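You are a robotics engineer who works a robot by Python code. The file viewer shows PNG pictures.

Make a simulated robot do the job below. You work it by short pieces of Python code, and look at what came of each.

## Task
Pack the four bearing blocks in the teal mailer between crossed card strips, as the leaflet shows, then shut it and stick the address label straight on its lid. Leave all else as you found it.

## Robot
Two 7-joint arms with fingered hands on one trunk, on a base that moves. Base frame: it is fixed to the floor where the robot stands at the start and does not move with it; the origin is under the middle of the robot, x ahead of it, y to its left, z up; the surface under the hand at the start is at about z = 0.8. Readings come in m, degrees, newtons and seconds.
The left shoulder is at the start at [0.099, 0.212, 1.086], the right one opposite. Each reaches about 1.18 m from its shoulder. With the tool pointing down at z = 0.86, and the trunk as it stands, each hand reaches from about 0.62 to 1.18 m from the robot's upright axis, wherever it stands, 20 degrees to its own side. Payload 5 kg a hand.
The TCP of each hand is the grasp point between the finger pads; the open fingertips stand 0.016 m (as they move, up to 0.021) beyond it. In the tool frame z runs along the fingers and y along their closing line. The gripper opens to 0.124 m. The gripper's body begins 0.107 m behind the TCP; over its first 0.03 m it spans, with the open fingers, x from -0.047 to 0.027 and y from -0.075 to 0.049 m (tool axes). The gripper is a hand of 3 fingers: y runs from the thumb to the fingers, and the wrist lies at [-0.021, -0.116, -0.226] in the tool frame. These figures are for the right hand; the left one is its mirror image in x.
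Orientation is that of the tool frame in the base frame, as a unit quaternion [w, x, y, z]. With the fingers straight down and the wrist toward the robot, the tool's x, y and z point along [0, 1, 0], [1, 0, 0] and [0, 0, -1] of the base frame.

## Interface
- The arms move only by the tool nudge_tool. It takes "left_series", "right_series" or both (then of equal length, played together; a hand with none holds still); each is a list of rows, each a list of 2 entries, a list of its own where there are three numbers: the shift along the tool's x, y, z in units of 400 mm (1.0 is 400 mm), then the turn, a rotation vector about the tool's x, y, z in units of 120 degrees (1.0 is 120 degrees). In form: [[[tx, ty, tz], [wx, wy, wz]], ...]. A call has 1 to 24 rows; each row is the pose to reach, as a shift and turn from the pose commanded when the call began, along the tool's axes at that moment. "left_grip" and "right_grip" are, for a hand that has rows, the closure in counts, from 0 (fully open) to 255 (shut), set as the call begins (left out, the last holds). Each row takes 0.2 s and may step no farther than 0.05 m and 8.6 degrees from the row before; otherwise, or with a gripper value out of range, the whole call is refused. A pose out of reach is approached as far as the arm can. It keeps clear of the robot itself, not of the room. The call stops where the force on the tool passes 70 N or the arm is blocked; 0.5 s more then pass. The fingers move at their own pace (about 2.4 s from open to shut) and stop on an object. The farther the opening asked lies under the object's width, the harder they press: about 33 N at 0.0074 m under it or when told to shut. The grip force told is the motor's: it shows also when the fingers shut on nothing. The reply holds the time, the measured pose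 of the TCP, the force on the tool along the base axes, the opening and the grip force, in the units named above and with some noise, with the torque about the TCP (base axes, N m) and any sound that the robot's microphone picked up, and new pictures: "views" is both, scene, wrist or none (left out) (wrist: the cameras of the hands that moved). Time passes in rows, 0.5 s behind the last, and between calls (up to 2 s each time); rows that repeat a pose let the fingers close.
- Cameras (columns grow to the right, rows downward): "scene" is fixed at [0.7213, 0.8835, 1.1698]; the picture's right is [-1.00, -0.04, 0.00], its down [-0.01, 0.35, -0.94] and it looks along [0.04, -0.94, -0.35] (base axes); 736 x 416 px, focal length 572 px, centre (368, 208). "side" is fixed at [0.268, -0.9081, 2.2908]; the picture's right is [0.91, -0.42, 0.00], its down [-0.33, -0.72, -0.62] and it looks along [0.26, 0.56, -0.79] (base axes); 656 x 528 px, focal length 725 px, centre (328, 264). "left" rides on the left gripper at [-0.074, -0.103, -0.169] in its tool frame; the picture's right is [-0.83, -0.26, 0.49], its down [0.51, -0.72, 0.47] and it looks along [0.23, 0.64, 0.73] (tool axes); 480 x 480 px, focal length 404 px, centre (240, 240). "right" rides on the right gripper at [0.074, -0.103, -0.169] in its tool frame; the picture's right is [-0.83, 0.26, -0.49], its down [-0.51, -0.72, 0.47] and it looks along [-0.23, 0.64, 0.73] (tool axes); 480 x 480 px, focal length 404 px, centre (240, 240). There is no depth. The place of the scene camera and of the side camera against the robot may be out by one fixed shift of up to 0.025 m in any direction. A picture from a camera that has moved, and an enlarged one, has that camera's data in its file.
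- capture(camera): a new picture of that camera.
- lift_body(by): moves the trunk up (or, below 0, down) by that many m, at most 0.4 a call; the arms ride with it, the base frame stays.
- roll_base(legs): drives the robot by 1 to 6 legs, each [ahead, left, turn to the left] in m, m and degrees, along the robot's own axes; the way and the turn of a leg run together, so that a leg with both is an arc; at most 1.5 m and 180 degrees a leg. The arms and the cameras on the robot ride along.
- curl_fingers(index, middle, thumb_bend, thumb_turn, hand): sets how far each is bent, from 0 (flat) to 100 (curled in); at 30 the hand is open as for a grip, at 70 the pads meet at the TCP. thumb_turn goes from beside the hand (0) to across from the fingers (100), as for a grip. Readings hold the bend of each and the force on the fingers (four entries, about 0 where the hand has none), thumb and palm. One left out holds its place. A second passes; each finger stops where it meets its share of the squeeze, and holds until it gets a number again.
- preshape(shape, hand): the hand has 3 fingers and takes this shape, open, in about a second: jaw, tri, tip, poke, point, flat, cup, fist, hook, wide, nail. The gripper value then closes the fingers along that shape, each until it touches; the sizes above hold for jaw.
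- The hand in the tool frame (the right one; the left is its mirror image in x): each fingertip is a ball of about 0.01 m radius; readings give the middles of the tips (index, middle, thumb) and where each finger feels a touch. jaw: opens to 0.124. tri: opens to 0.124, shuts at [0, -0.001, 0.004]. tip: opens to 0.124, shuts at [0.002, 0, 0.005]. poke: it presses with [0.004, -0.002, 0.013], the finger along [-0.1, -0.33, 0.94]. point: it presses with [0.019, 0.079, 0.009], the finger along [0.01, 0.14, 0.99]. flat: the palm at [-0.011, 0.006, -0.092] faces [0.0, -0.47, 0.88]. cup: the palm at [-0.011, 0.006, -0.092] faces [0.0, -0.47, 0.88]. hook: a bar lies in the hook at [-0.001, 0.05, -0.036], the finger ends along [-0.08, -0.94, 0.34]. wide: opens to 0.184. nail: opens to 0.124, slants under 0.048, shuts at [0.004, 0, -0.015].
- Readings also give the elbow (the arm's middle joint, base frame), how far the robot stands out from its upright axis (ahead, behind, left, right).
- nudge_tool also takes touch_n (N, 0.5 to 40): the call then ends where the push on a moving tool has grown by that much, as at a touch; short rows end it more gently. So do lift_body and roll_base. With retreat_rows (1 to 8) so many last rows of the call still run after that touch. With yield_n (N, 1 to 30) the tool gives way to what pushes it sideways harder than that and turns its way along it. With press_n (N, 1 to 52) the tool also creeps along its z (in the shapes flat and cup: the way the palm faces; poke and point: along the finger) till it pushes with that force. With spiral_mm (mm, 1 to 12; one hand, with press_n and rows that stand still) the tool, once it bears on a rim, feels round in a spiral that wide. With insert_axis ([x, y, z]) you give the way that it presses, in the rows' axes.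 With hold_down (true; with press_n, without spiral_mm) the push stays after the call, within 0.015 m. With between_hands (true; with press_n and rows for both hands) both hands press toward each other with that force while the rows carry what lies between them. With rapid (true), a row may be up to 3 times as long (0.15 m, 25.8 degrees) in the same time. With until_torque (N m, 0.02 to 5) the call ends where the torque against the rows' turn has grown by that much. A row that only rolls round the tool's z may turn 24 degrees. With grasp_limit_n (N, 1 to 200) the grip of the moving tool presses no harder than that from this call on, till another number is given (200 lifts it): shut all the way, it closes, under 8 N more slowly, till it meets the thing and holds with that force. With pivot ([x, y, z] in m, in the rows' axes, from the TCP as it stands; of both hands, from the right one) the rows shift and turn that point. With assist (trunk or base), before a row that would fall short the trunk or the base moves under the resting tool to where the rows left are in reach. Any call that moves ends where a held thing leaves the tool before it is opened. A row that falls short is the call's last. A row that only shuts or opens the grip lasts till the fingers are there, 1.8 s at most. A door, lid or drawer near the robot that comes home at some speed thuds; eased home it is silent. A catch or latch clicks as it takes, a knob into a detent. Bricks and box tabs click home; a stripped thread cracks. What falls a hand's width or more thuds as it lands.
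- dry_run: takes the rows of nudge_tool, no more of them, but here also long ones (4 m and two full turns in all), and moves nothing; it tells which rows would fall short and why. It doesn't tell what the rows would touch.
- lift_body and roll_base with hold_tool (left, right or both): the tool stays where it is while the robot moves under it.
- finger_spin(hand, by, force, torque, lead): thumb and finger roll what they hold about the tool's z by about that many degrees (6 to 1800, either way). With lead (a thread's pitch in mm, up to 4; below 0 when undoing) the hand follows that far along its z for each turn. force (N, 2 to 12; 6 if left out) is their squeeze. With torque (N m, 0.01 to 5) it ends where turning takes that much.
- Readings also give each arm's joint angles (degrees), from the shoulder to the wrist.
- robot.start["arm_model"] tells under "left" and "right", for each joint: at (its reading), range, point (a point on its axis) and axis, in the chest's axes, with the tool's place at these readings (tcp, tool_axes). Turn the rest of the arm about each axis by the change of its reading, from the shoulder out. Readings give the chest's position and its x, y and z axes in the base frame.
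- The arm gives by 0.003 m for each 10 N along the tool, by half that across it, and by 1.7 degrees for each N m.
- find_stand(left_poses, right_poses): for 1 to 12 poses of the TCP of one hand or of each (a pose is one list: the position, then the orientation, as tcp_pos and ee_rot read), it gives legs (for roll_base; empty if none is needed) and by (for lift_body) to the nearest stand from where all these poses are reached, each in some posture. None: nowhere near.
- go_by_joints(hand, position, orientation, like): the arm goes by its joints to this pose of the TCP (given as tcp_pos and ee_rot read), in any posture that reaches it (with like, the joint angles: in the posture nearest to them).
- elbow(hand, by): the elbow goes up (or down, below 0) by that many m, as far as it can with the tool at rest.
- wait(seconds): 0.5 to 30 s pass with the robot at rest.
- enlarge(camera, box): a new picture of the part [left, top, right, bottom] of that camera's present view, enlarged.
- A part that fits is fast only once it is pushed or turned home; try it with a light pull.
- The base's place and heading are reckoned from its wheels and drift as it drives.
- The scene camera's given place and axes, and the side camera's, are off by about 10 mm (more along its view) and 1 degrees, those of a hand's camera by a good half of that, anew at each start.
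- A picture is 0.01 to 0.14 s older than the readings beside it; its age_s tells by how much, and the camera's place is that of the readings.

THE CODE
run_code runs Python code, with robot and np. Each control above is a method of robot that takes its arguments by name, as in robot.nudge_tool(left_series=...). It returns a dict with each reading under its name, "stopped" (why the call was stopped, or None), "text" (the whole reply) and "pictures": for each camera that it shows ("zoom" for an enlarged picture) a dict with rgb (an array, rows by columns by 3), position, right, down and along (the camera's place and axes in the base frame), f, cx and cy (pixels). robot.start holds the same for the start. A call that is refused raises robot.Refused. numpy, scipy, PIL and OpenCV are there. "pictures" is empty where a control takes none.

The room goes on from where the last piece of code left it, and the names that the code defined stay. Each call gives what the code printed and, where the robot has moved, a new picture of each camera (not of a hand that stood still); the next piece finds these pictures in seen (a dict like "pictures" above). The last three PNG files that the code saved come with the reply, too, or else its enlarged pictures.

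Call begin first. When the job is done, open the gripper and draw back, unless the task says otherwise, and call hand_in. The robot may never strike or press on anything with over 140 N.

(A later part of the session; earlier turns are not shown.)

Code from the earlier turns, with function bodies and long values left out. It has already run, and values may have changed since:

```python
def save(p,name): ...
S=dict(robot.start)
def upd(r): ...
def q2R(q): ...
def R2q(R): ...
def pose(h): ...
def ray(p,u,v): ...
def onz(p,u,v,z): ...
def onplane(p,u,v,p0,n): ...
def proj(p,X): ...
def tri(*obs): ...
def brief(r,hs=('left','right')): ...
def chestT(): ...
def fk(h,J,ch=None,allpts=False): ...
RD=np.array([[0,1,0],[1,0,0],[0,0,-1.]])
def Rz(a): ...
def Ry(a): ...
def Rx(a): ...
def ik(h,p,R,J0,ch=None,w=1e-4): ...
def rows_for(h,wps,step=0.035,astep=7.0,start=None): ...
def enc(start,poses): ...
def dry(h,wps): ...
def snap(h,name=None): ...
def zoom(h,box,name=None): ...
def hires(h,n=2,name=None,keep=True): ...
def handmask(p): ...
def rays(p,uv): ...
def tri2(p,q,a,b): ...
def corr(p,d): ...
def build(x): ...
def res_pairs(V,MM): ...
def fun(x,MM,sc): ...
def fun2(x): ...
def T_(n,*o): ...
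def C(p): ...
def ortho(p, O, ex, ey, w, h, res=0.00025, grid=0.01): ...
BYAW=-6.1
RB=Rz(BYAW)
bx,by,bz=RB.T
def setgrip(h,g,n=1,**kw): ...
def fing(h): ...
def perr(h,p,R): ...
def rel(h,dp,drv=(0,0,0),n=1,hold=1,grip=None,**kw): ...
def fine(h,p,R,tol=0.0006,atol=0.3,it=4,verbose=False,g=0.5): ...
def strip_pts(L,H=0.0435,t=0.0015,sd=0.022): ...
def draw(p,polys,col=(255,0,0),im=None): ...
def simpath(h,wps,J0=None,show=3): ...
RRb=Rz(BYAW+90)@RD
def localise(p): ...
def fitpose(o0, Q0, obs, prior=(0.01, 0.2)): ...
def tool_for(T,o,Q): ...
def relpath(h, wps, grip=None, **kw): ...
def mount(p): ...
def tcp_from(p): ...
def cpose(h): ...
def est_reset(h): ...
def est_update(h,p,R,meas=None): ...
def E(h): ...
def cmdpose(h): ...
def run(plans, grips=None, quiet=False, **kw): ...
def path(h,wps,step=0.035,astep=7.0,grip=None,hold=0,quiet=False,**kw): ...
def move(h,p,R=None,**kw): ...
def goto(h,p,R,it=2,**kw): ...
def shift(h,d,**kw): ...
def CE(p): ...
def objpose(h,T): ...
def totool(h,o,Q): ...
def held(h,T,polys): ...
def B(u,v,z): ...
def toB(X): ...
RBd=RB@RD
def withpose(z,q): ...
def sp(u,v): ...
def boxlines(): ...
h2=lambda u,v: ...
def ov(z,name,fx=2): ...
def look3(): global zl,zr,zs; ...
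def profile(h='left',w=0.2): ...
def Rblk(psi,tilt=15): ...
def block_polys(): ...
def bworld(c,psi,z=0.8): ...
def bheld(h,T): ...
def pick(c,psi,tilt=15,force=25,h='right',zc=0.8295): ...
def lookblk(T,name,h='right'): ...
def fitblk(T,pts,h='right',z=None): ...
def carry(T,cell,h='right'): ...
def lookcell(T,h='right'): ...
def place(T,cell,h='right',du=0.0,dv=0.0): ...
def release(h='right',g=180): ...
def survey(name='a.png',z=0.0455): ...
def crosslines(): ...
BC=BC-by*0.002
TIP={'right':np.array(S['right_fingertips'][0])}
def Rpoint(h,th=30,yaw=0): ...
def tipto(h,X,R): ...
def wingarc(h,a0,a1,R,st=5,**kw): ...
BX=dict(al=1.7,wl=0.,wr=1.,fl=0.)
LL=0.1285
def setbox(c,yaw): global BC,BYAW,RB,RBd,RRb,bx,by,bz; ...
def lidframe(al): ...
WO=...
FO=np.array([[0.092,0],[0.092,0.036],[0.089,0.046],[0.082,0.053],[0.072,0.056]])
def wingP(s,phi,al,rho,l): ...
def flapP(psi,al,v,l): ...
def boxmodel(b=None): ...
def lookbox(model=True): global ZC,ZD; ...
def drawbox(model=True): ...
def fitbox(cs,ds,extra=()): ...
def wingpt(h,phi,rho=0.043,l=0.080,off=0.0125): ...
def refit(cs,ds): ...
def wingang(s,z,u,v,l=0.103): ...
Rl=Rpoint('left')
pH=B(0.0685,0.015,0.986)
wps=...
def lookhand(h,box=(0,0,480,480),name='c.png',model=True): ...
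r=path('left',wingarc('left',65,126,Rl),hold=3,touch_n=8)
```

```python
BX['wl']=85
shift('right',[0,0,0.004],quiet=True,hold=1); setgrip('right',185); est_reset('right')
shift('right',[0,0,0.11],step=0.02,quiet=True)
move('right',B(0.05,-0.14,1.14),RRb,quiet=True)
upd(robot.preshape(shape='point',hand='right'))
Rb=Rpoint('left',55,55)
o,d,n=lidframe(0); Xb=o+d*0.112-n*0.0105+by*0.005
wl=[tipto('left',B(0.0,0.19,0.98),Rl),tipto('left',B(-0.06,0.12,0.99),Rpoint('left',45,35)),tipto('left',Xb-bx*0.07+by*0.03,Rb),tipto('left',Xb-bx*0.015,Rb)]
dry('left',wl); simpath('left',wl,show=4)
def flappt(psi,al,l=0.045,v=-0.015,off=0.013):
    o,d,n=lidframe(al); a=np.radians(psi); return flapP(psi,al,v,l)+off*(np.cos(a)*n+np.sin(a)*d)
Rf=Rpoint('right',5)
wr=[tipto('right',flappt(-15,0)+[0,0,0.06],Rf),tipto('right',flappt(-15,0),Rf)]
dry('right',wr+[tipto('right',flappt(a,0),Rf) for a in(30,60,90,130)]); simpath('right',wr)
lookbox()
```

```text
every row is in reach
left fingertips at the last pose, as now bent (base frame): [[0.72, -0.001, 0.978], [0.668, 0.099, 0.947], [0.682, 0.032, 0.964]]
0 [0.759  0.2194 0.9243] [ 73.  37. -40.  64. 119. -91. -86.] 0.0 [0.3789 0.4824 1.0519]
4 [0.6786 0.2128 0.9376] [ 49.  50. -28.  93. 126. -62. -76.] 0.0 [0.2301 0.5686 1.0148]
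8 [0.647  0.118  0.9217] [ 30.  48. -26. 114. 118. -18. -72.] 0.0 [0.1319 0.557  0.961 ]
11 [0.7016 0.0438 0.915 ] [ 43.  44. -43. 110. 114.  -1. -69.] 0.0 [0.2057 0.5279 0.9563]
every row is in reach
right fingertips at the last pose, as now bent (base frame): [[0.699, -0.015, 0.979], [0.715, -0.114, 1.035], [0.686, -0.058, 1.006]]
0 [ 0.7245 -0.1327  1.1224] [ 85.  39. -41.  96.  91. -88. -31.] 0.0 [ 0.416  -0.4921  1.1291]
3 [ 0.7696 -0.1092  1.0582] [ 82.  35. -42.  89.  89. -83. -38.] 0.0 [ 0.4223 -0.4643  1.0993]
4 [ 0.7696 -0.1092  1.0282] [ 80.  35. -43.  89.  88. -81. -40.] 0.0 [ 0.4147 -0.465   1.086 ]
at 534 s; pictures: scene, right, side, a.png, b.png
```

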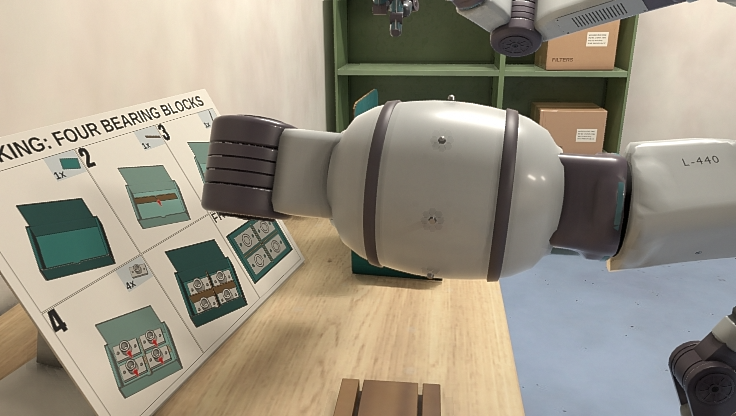

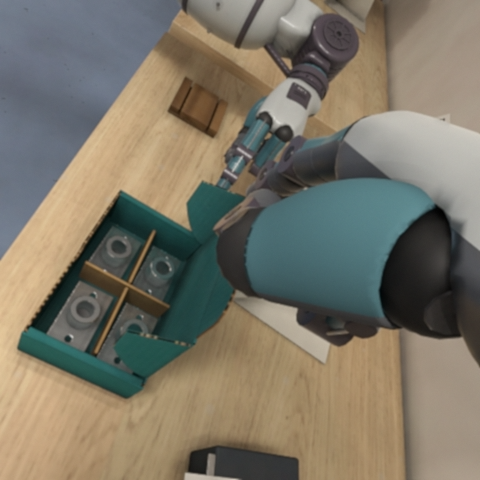

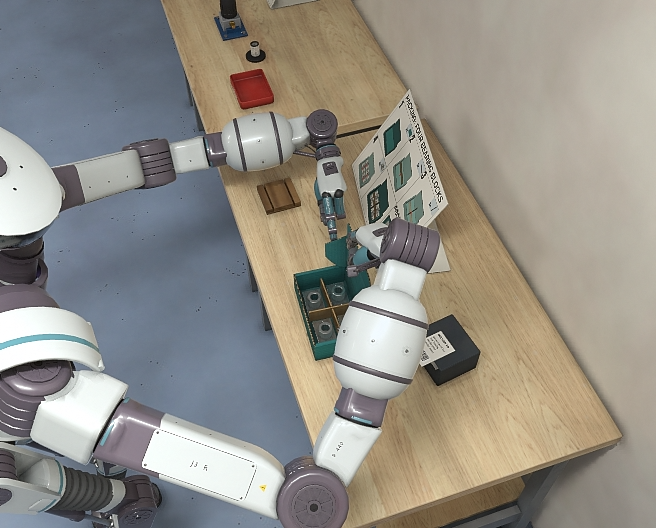

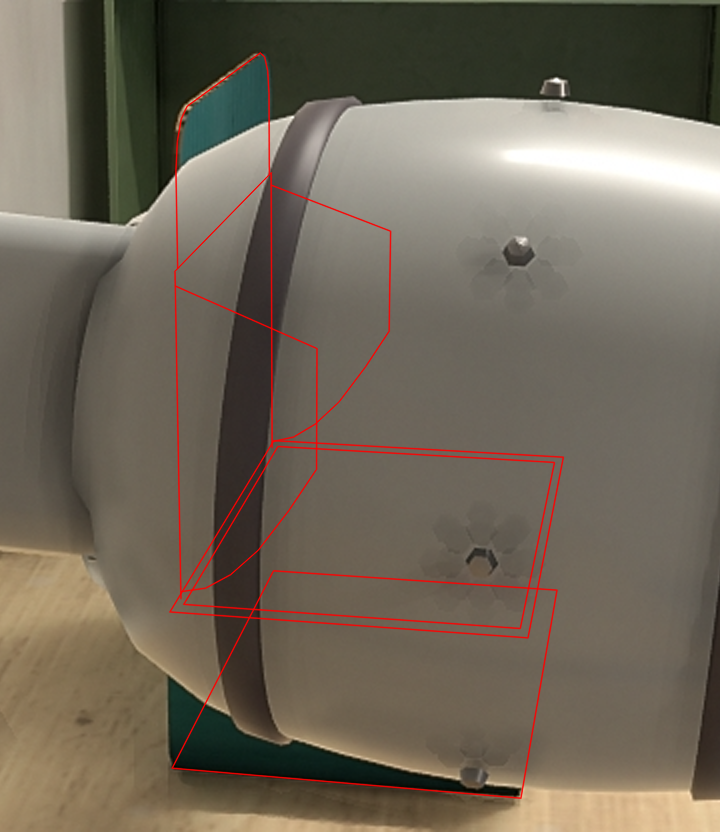

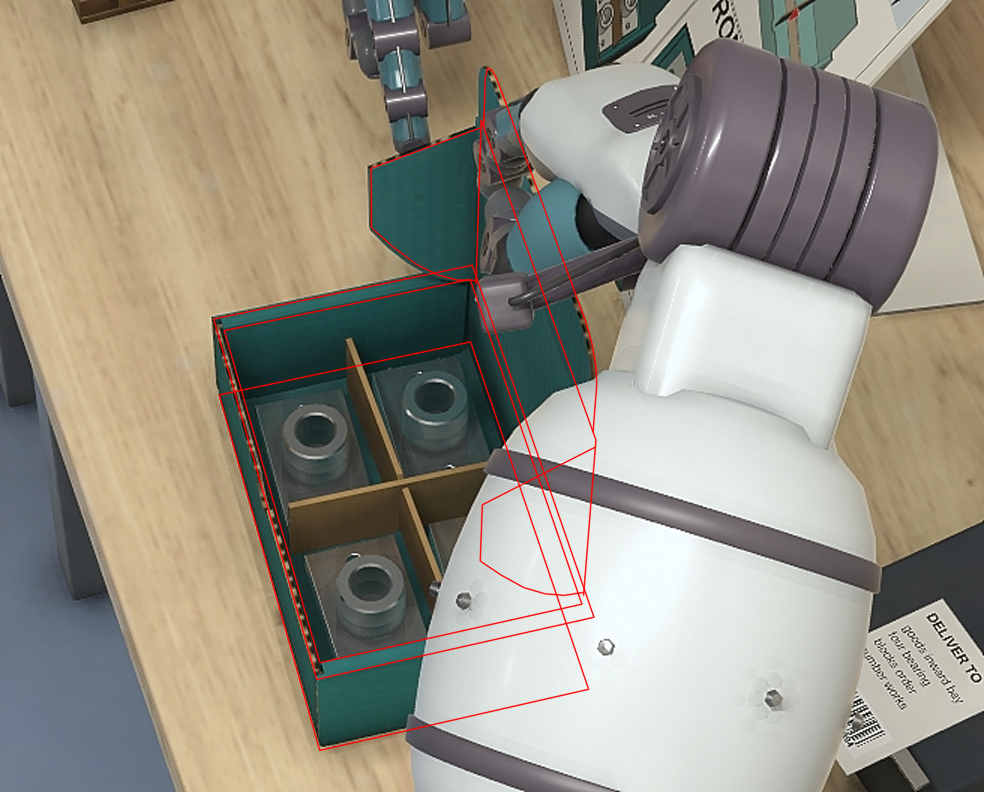

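```python
print(BX, BC, BYAW)
print(E('left'), E('right'))
lookbox()
```

```text
{'al': -0.3, 'wl': 85, 'wr': np.float64(85.25), 'fl': 0.0} [0.6785 0.0011 0.8   ] -10.307237971563243
(array([0.7743, 0.1875, 0.9079]), array([[ 0.9838, -0.1556, -0.0891],
       [-0.1793, -0.8521, -0.4917],
       [ 0.0006,  0.4997, -0.8662]])) (array([ 0.7024, -0.1453,  1.1397]), array([[-0.9838,  0.179 ,  0.0001],
       [ 0.179 ,  0.9838,  0.0013],
       [ 0.0001,  0.0013, -1.    ]]))
at 534 s; pictures: a.png, b.png
```

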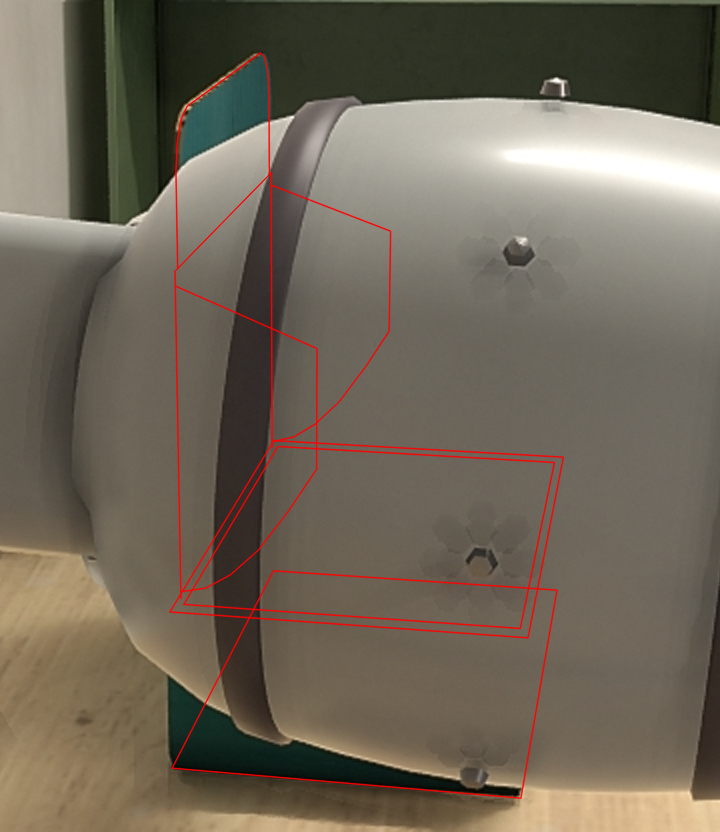

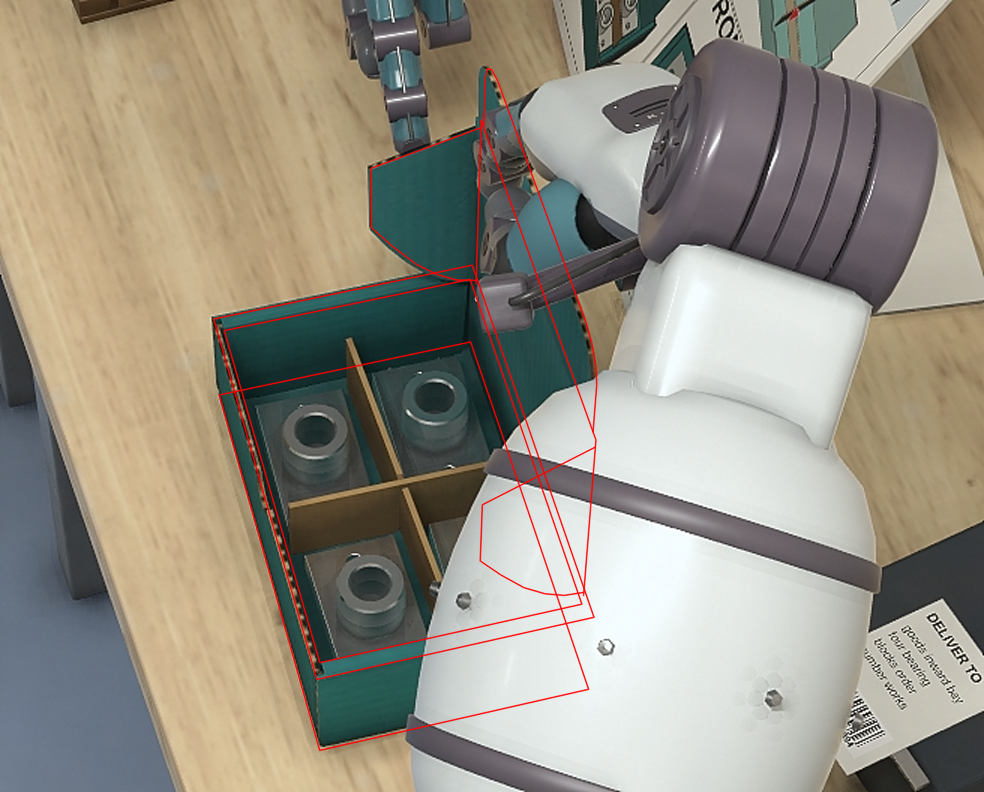

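```python
np.set_printoptions(precision=4,suppress=True)
print('TIP',TIP)
for p,R in wl: print('L tip',toB(p+R@TIP['left']),'tcp',toB(p),'z',RB.T@R[:,2],'y',RB.T@R[:,1])
for p,R in wr: print('R tip',toB(p+R@TIP['right']),'tcp',toB(p),'z',RB.T@R[:,2],'y',RB.T@R[:,1])
print('Xb',toB(Xb)); print(WO,FO)
p,R=E('left'); print('now L',toB(p+R@TIP['left']))
p,R=E('right'); print('now R',toB(p+R@TIP['right']))
print(S['text'])
save(robot.capture(camera='side')['pictures']['side']['rgb'],'a.png')
save(robot.capture(camera='scene')['pictures']['scene']['rgb'],'b.png')
import os; print(os.listdir('.'))
```

```text
TIP {'right': array([ 0.0192,  0.0775, -0.0001]), 'left': array([-0.0192,  0.0775,  0.    ])}
L tip [-0.    0.19  0.98] tcp [0.0192 0.2571 0.9413] z [-0.    -0.5   -0.866] y [ 0.    -0.866  0.5  ]
L tip [-0.06  0.12  0.99] tcp [-0.0757  0.1759  0.9352] z [ 0.4056 -0.5792 -0.7071] y [ 0.4056 -0.5792  0.7071]
L tip [-0.0145  0.035   0.9785] tcp [-0.0399  0.0762  0.915 ] z [ 0.671  -0.4698 -0.5736] y [ 0.4698 -0.329   0.8192]
L tip [0.0405 0.005  0.9785] tcp [0.0151 0.0462 0.915 ] z [ 0.671  -0.4698 -0.5736] y [ 0.4698 -0.329   0.8192]
R tip [ 0.0902 -0.015   1.0951] tcp [ 0.1094 -0.0922  1.0882] z [ 0.      0.0872 -0.9962] y [0.     0.9962 0.0872]
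R tip [ 0.0902 -0.015   1.0351] tcp [ 0.1094 -0.0922  1.0282] z [ 0.      0.0872 -0.9962] y [0.     0.9962 0.0872]
Xb [0.0555 0.005  0.9785]
[[0.     0.003 ]
 [0.01   0.0055]
 [0.02   0.012 ]
 [0.031  0.023 ]
 [0.043  0.04  ]
 [0.0535 0.057 ]
 [0.0535 0.103 ]
 [0.     0.123 ]] [[0.092 0.   ]
 [0.092 0.036]
 [0.089 0.046]
 [0.082 0.053]
 [0.072 0.056]]
now L [0.0417 0.1334 0.9466]
now R [ 0.0306 -0.0622  1.1399]
clock: 534.3
left_tcp_pos: [0.7746, 0.1882, 0.9074]
left_ee_rot: [0.257, 0.962, -0.088, -0.022]
left_force: [-0.2, 0.3, -0.1]
left_wrist_torque: [0.01, 0.0, 0.03]
left_grip_width: 0.0
left_grasp_force: 0.0
left_shape: point
left_bend: [28.0, 100.0, 100.0, 87.0]
left_finger forces: [0.0, 0.0, 0.0, 0.1, 0.0, 0.0]
left_fingertips: [[-0.0184, 0.0784, -0.0002], [0.0142, -0.0086, -0.0694], [-0.0227, 0.0365, -0.0333]]
left_joint angles: [73.6, 33.6, -41.3, 60.5, 117.7, -89.7, -87.1]
left_elbow: [0.3955, 0.4581, 1.0465]
right_tcp_pos: [0.702, -0.1445, 1.1395]
right_ee_rot: [-0.001, 0.09, 0.996, 0.001]
right_force: [0.8, -0.5, 0.2]
right_wrist_torque: [0.01, -0.01, 0.03]
right_grip_width: 0.0001
right_grasp_force: 0.2
right_shape: point
right_bend: [26.0, 98.0, 99.0, 62.0]
right_finger forces: [0.0, 0.0, 0.0, 0.0, 0.0, 0.0]
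right_fingertips: [[0.0196, 0.0815, -0.0018], [-0.014, -0.0092, -0.0662], [0.0237, 0.0397, -0.0339]]
right_joint angles: [85.7, 40.5, -40.6, 99.4, 92.3, -90.5, -28.9]
right_elbow: [0.4089, -0.5054, 1.1374]
trunk travel left (down, up): [-0.476, 0.087]
robot x, y, heading: [0.0049, -0.0016, -0.2]
stands out: [0.883, 0.26, 0.549, 0.602]
chest position: [0.041, -0.0002, 1.2937]
chest axes: [[0.9221, 0.0, -0.3869], [0.0, 1.0, 0.0001], [0.3869, -0.0001, 0.9221]]
['now.json', '.link', '.new', 'a.png', '.mark', 'c.png', '.shown', 'printed.txt', 'pics', 'b.png']
at 534 s; pictures: a.png, b.png
```

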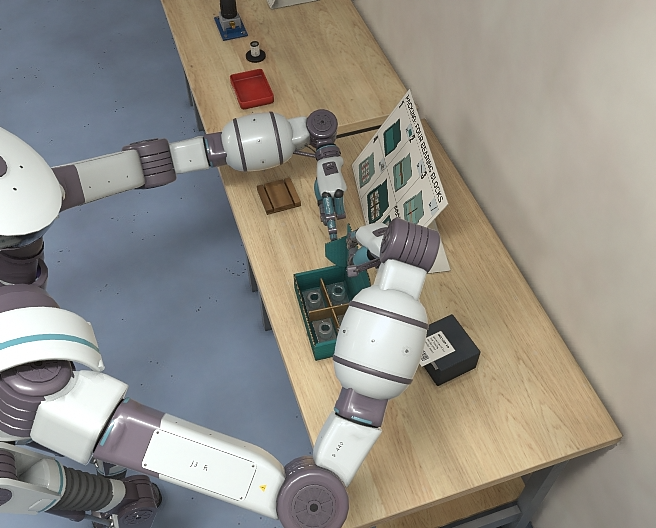

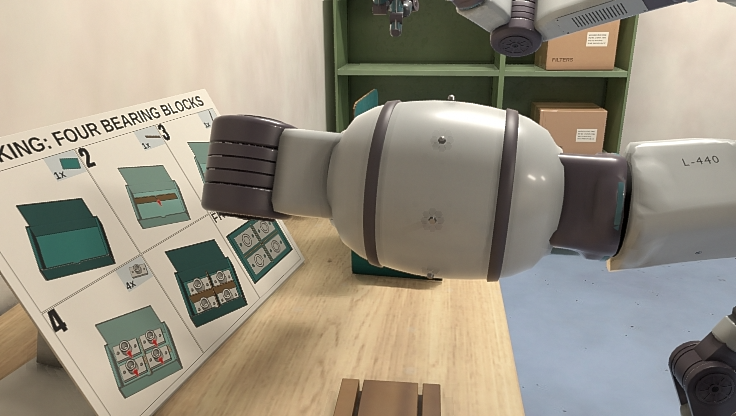

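```python
r=path('left',wl[:3],step=0.025,astep=5)
lookbox(); lookhand('left')
print(S['left_joint angles'])
```

```text
t=538.3 stopped=None
left: p=[0.6532 0.084  0.9162] q=[0.425 0.822 0.337 0.173] F=[0.3, 0.1, -0.3] w=0.0 gf=0.0 J=[30.9, 46.1, -32.0, 115.7, 111.3, -5.5, -67.9] elb=[0.1399, 0.5456, 0.9477]
[30.9, 46.1, -32.0, 115.7, 111.3, -5.5, -67.9]
at 538 s; pictures: scene, right, left, side, a.png, b.png, c.png
```

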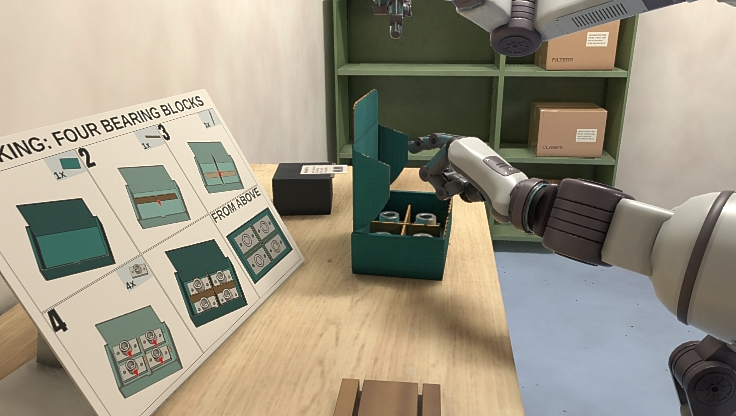

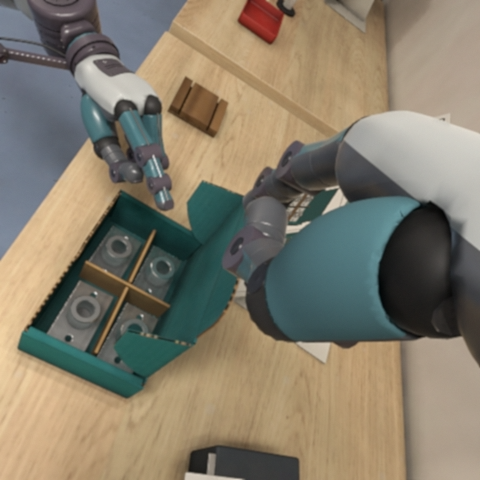

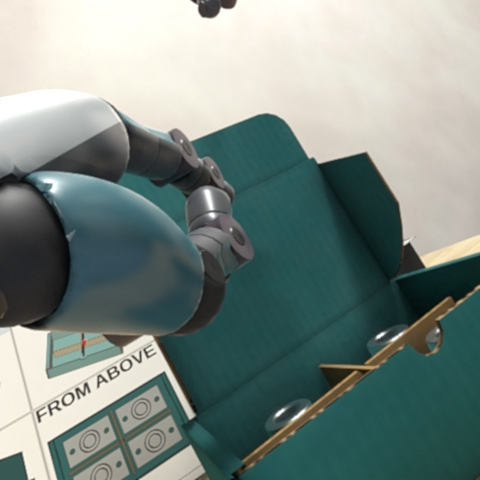

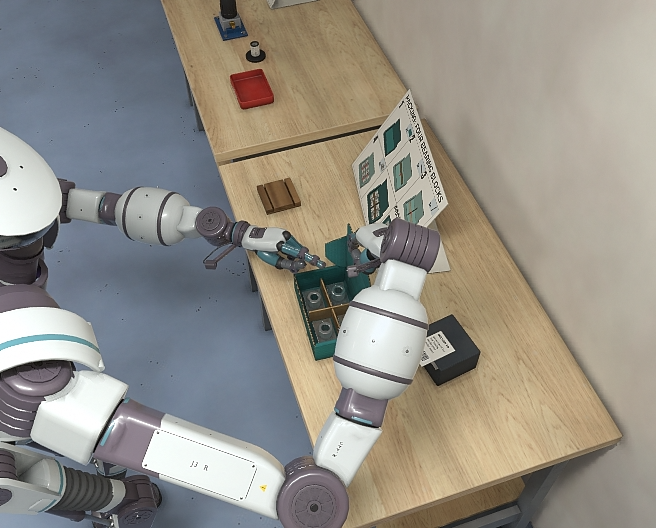

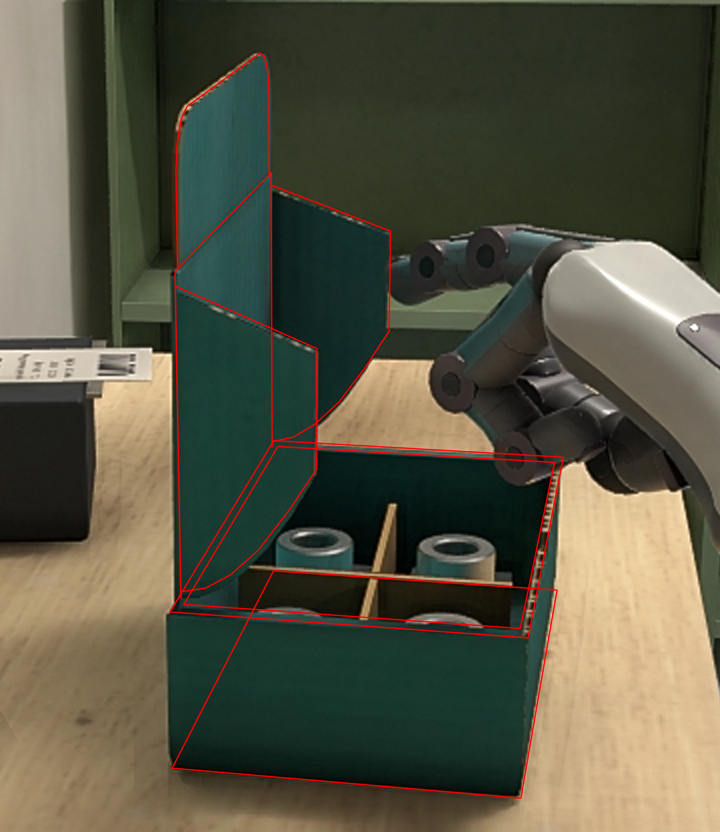

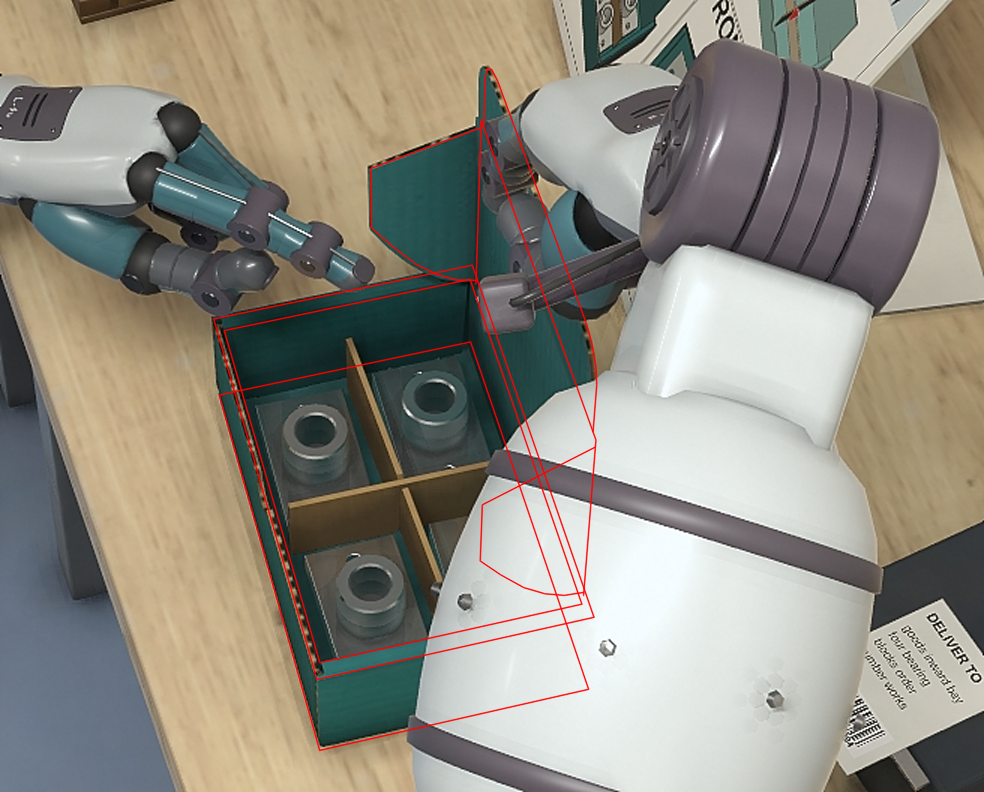

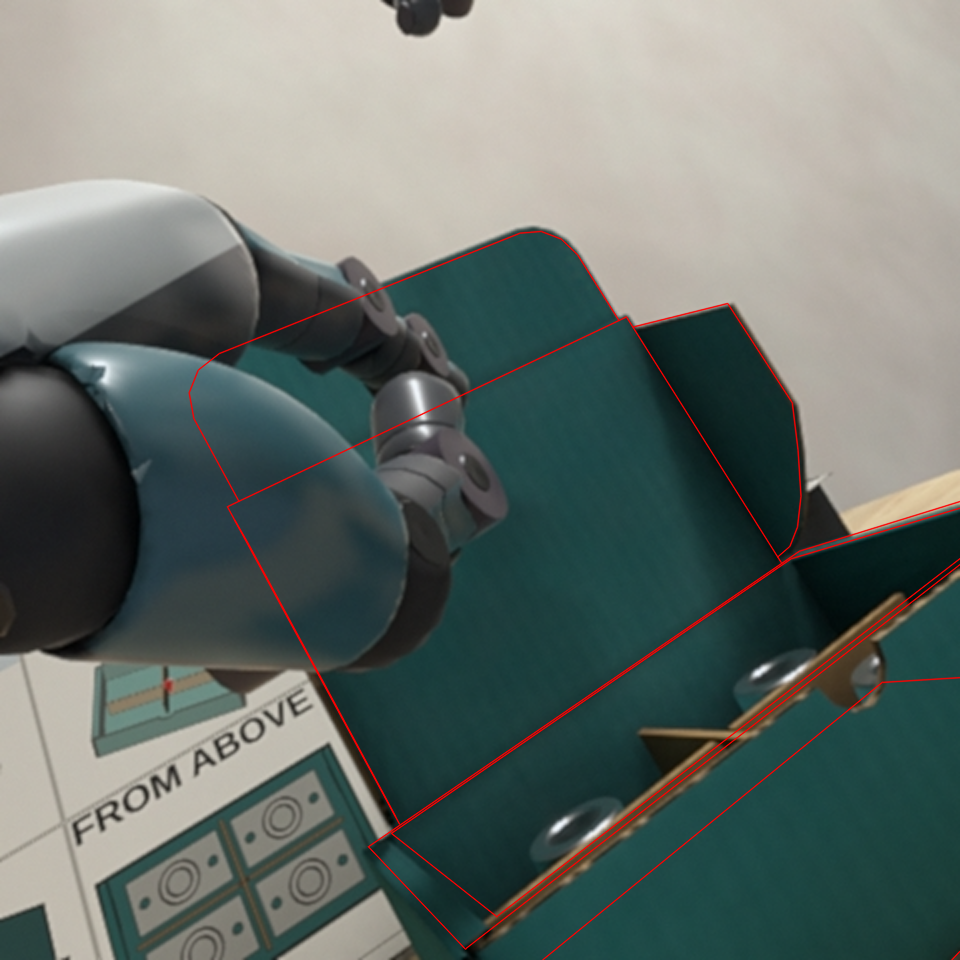

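```python
Xb=B(0.0535,-0.003,0.9795)
r=path('left',[tipto('left',Xb-0.015*bx,Rb),tipto('left',Xb,Rb)],step=0.012,astep=5)
r=path('right',wr,step=0.02,astep=5)
lookbox()
print(toB(flappt(0,BX['al'])))
```

```text
t=540.2 stopped=None
left: p=[0.714  0.0336 0.9145] q=[0.425 0.822 0.337 0.172] F=[-0.9, 0.2, 0.5] w=0.0 gf=0.0 J=[46.3, 44.2, -46.9, 108.5, 109.4, 0.6, -62.5] elb=[0.2242, 0.5253, 0.964]
t=542.4 stopped=None
right: p=[ 0.7688 -0.1104  1.0291] q=[0.002 0.09  0.995 0.04 ] F=[-0.9, 0.3, 0.1] w=0.1188 gf=0.0 J=[79.9, 34.8, -43.0, 88.6, 87.9, -81.5, -39.5] elb=[0.4169, -0.4646, 1.09]
[ 0.0799 -0.015   1.0399]
at 542 s; pictures: scene, right, left, side, a.png, b.png
```

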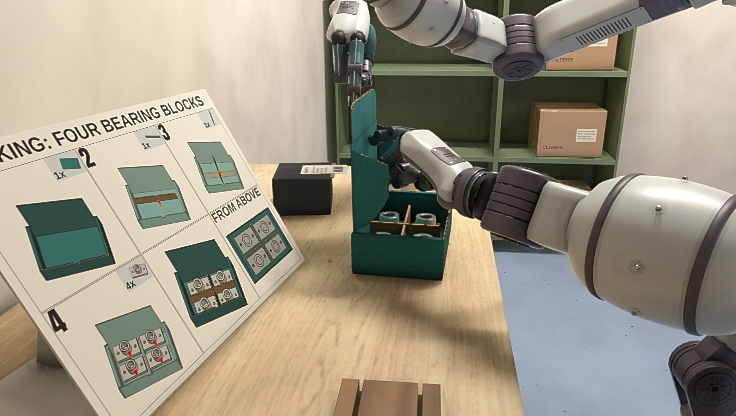

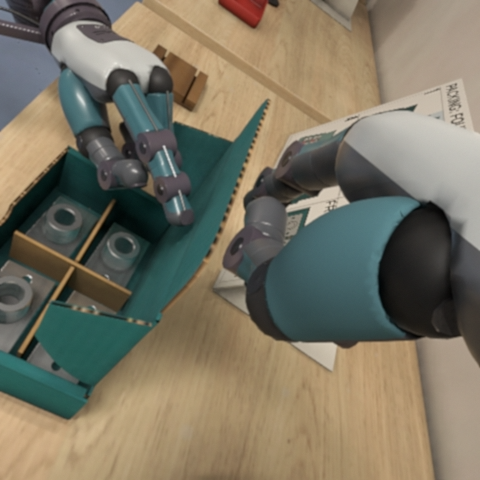

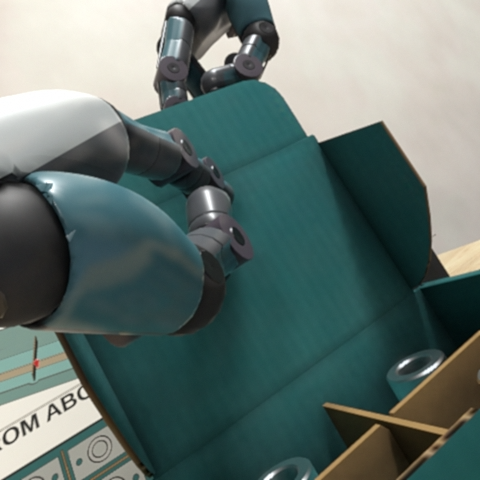

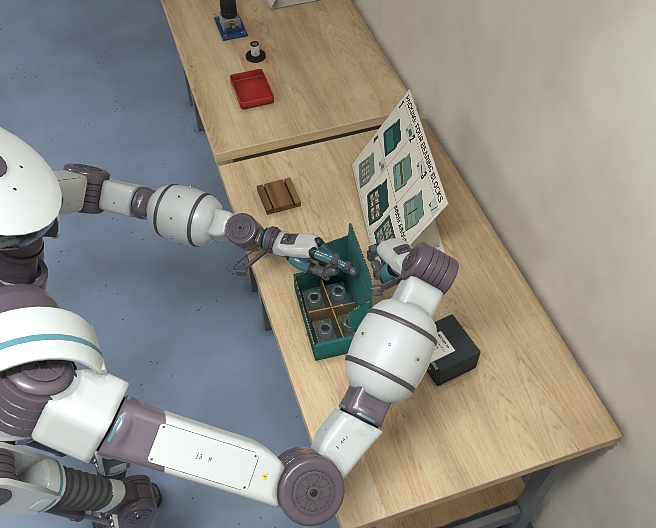

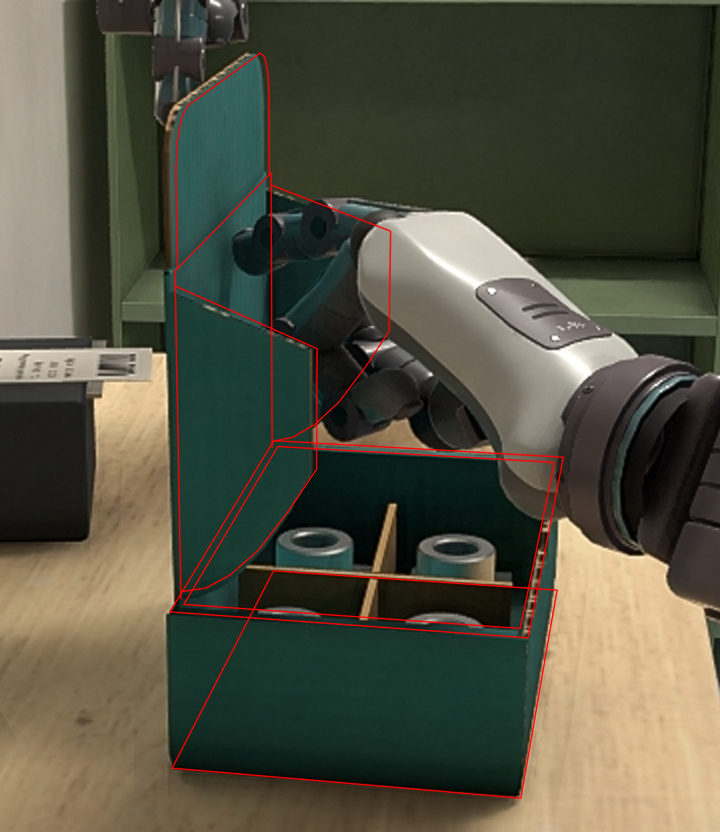

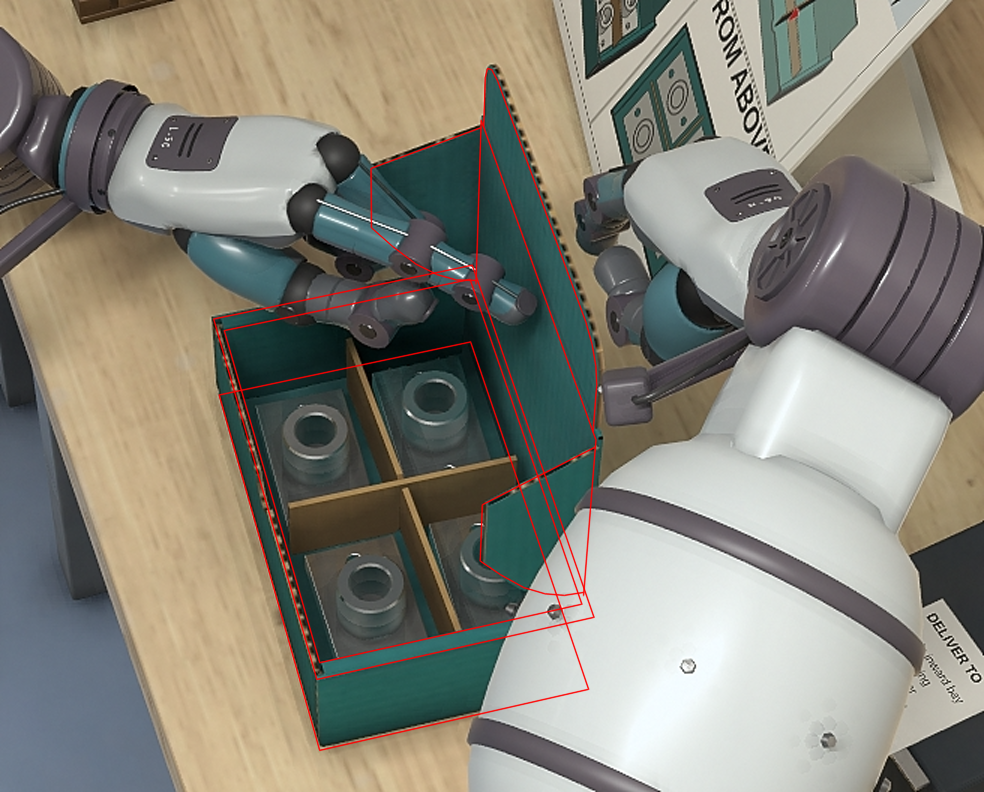

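```python
def frc(h): return RB.T@np.array(S[h+'_force'])
for ps in ([0,5,10],[15,20],[25,30]):
    r=path('right',[tipto('right',flappt(p,0.0,off=0.0115),Rf) for p in ps],step=0.004,hold=2,quiet=True)
    print(ps[-1],'R',frc('right'),'L',frc('left'),S['right_finger forces'],S['left_finger forces'],S['right_fingertips'][0],S['left_fingertips'][0])
BX['fl']=30; BX['al']=0
lookbox()
```

```text
10 R [ 2.2719 -0.1967 -0.6   ] L [-3.7745  0.6349 -1.    ] [2.1, 0.0, 0.0, 0.1, 0.0, 0.1] [3.2, 0.0, 0.0, 0.0, 0.0, 0.0] [0.0179, 0.0773, -0.0005] [-0.019, 0.0773, 0.0005]
20 R [ 3.5062 -1.3952 -0.6   ] L [-5.626   0.1965 -0.9   ] [3.9, 0.0, 0.1, 0.1, 0.0, 0.0] [5.6, 0.0, 0.0, 0.0, 0.0, 0.0] [0.0195, 0.0779, 0.0002] [-0.019, 0.0773, 0.0005]
30 R [ 4.8568 -1.5561  2.1   ] L [-5.939   0.2412 -1.    ] [4.8, 0.0, 0.0, 0.0, 0.0, 0.0] [6.0, 0.1, 0.0, 0.1, 0.1, 0.0] [0.0192, 0.0768, 0.0007] [-0.0194, 0.0782, 0.0001]
at 548 s; pictures: scene, right, side, a.png, b.png
```

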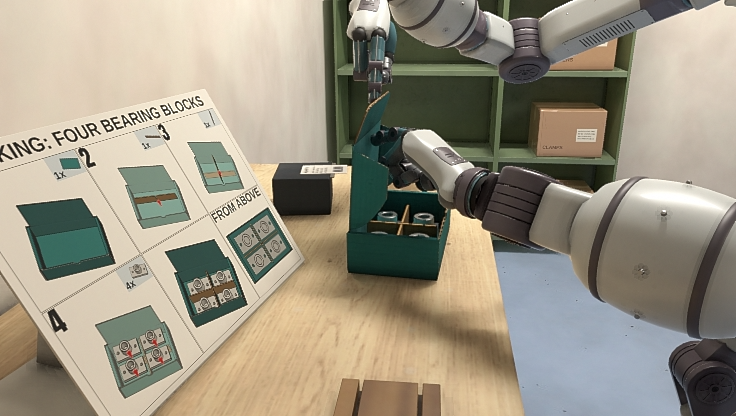

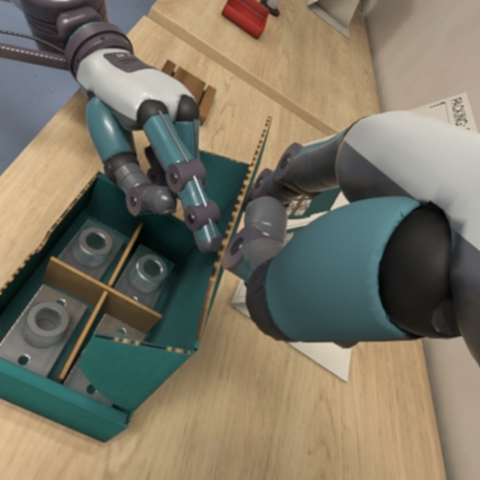

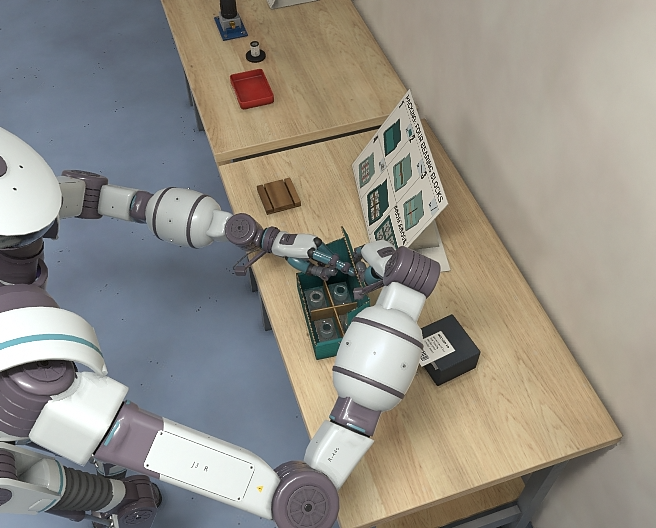

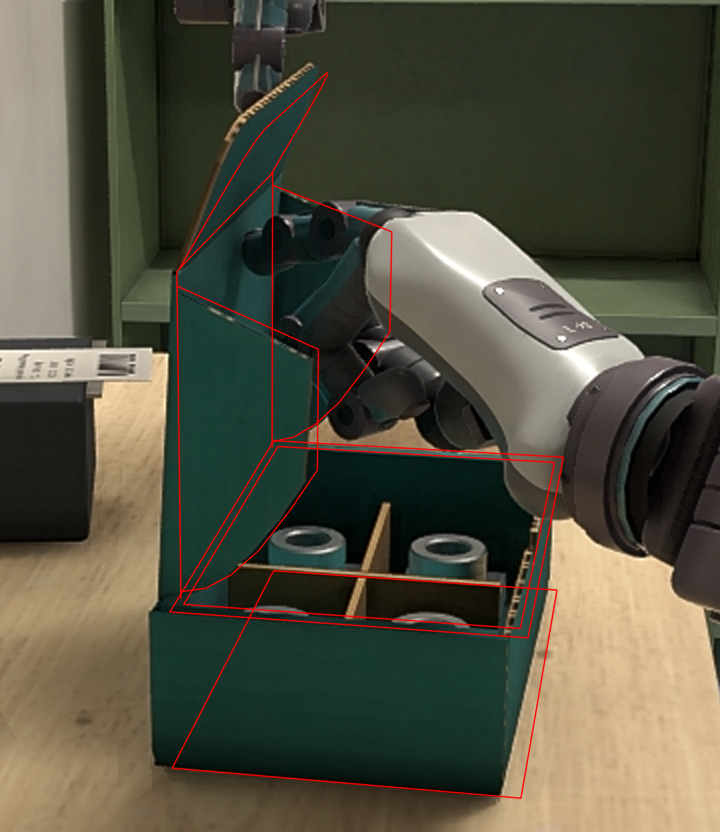

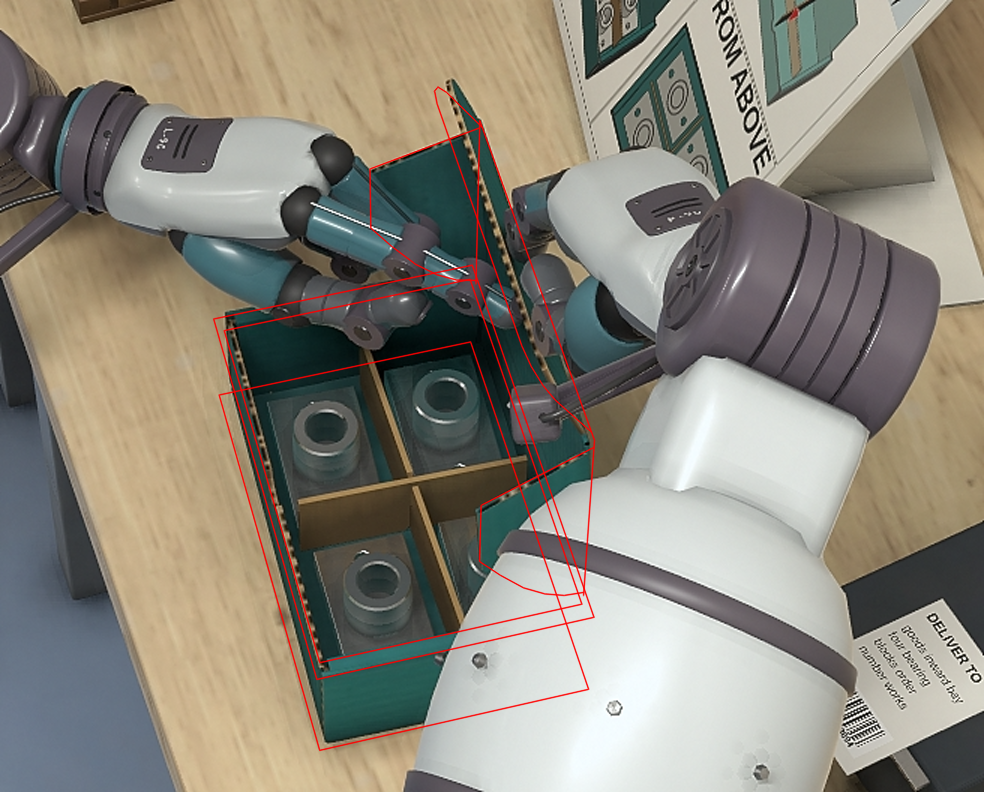

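```python
refit(dict(TBL=(150,610),BFL=(500,795),BBL=(153,765),TFL=(504,637)),dict(TFL=(225,312),TFR=(323,674),BFR=(327,742)))
BX['al']=3.5; BX['fl']=20
drawbox(True)
```

```text
box [  0.6844   0.0012 -11.3319] was [0.6785 0.0011] -10.307237971563243 [ 0.1  0.2 -0.   1.6 -0.   0.6  0.9  0.7  1.4  0.2  0.3 -0.3 -0.3  1.2]
at 548 s; pictures: a.png, b.png
```

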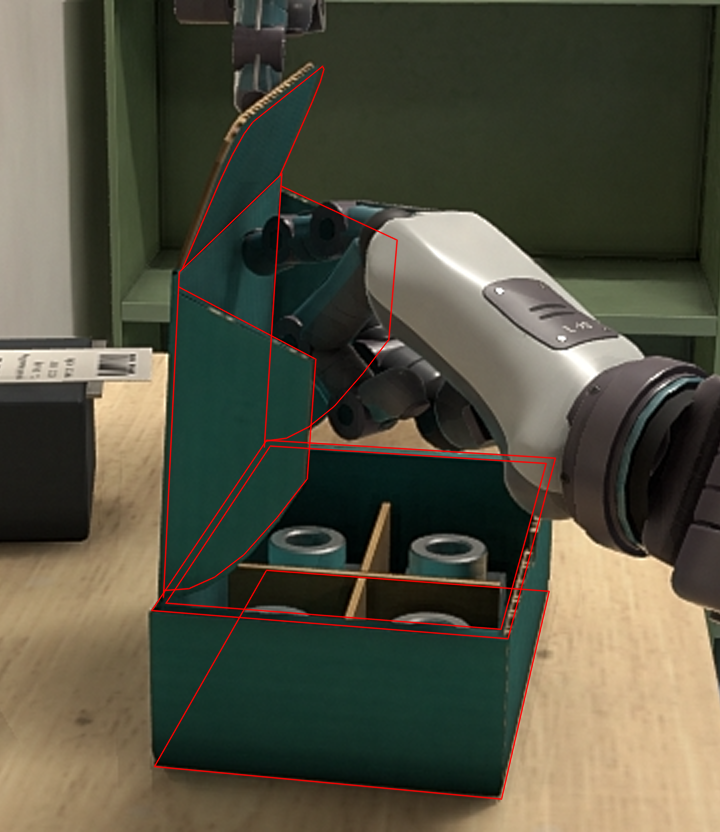

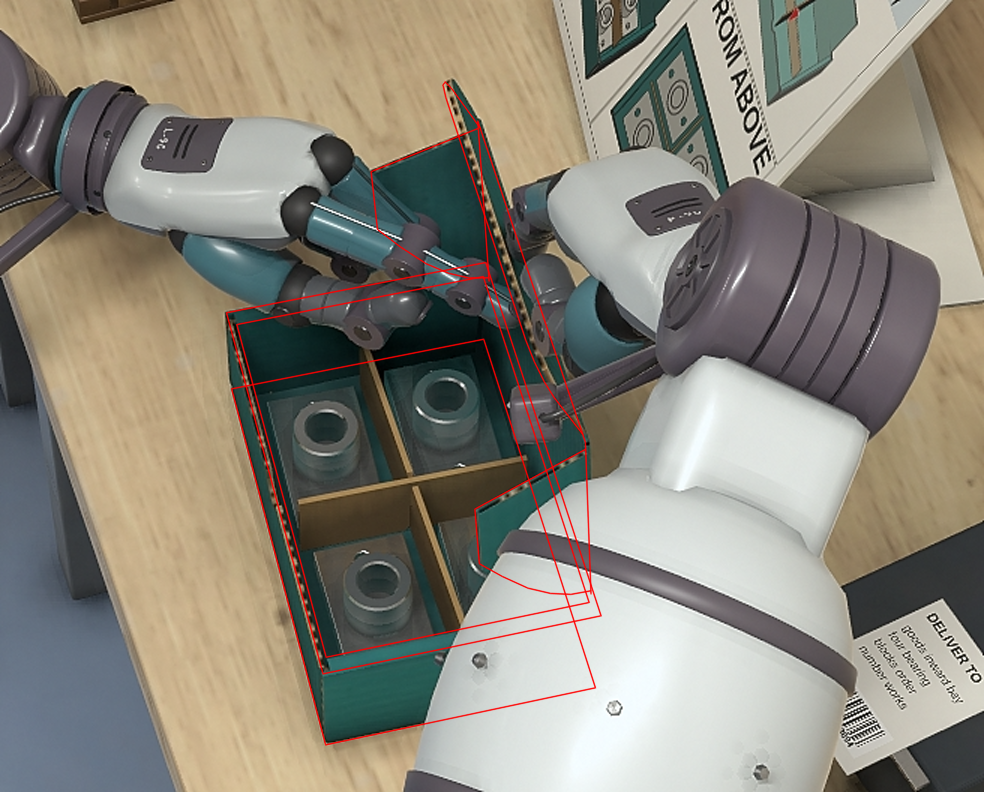

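```python
def tipnow(h): p,R=E(h); return p+R@TIP[h]
def bsp(al,l=0.113,v=-0.003,off=0.0115):
    o,d,n=lidframe(al); return o+d*l+v*by-n*off
def lidco(X,al):
    o,d,n=lidframe(al); q=X-o; return np.array([q@d,q@by,q@n])
def flapco(X,psi,al):
    o,d,n=lidframe(al); a=np.radians(psi); q=X-o-d*LL; return np.array([q@(np.cos(a)*d-np.sin(a)*n),q@by,q@(np.cos(a)*n+np.sin(a)*d)])
cl=lidco(tipnow('left'),3.0); cr=flapco(tipnow('right'),19,3.0); print(cl,cr)
def both(seq):
    L=[];Rr=[]
    for al,ps in seq:
        L.append(tipto('left',bsp(al,cl[0],cl[1],-cl[2]),Rb)); Rr.append(tipto('right',flappt(ps,al,l=cr[0],v=cr[1]+min(1,(ps-19)/20)*0.006,off=cr[2]),Rf))
    L+=[L[-1]]*2; Rr+=[Rr[-1]]*2
    r=run({'left':L,'right':Rr},quiet=True)
    print(seq[-1],'R',frc('right'),'L',frc('left'),S['right_finger forces'],S['left_finger forces'])
both([(3+0.7*i,19+2*i) for i in range(1,7)])
both([(7.2+0.3*i,31+2.3*i) for i in range(1,7)])
BX['al']=9; BX['fl']=45
lookbox()
```

```text
[ 0.1133 -0.0033 -0.0115] [ 0.0457 -0.0153  0.0068]
(7.199999999999999, 31) R [ 5.0001 -1.0435  2.2   ] L [-6.9221  0.9667 -1.4   ] [5.3, 0.0, 0.0, 0.0, 0.0, 0.0] [6.8, 0.0, 0.0, 0.0, 0.0, 0.0]
(9.0, 44.8) R [ 3.8814 -2.082   2.9   ] L [-5.4527 -0.78   -1.7   ] [4.8, 0.1, 0.1, 0.1, 0.0, 0.0] [5.8, 0.0, 0.0, 0.1, 0.0, 0.0]
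at 552 s; pictures: scene, right, left, side, a.png, b.png
```

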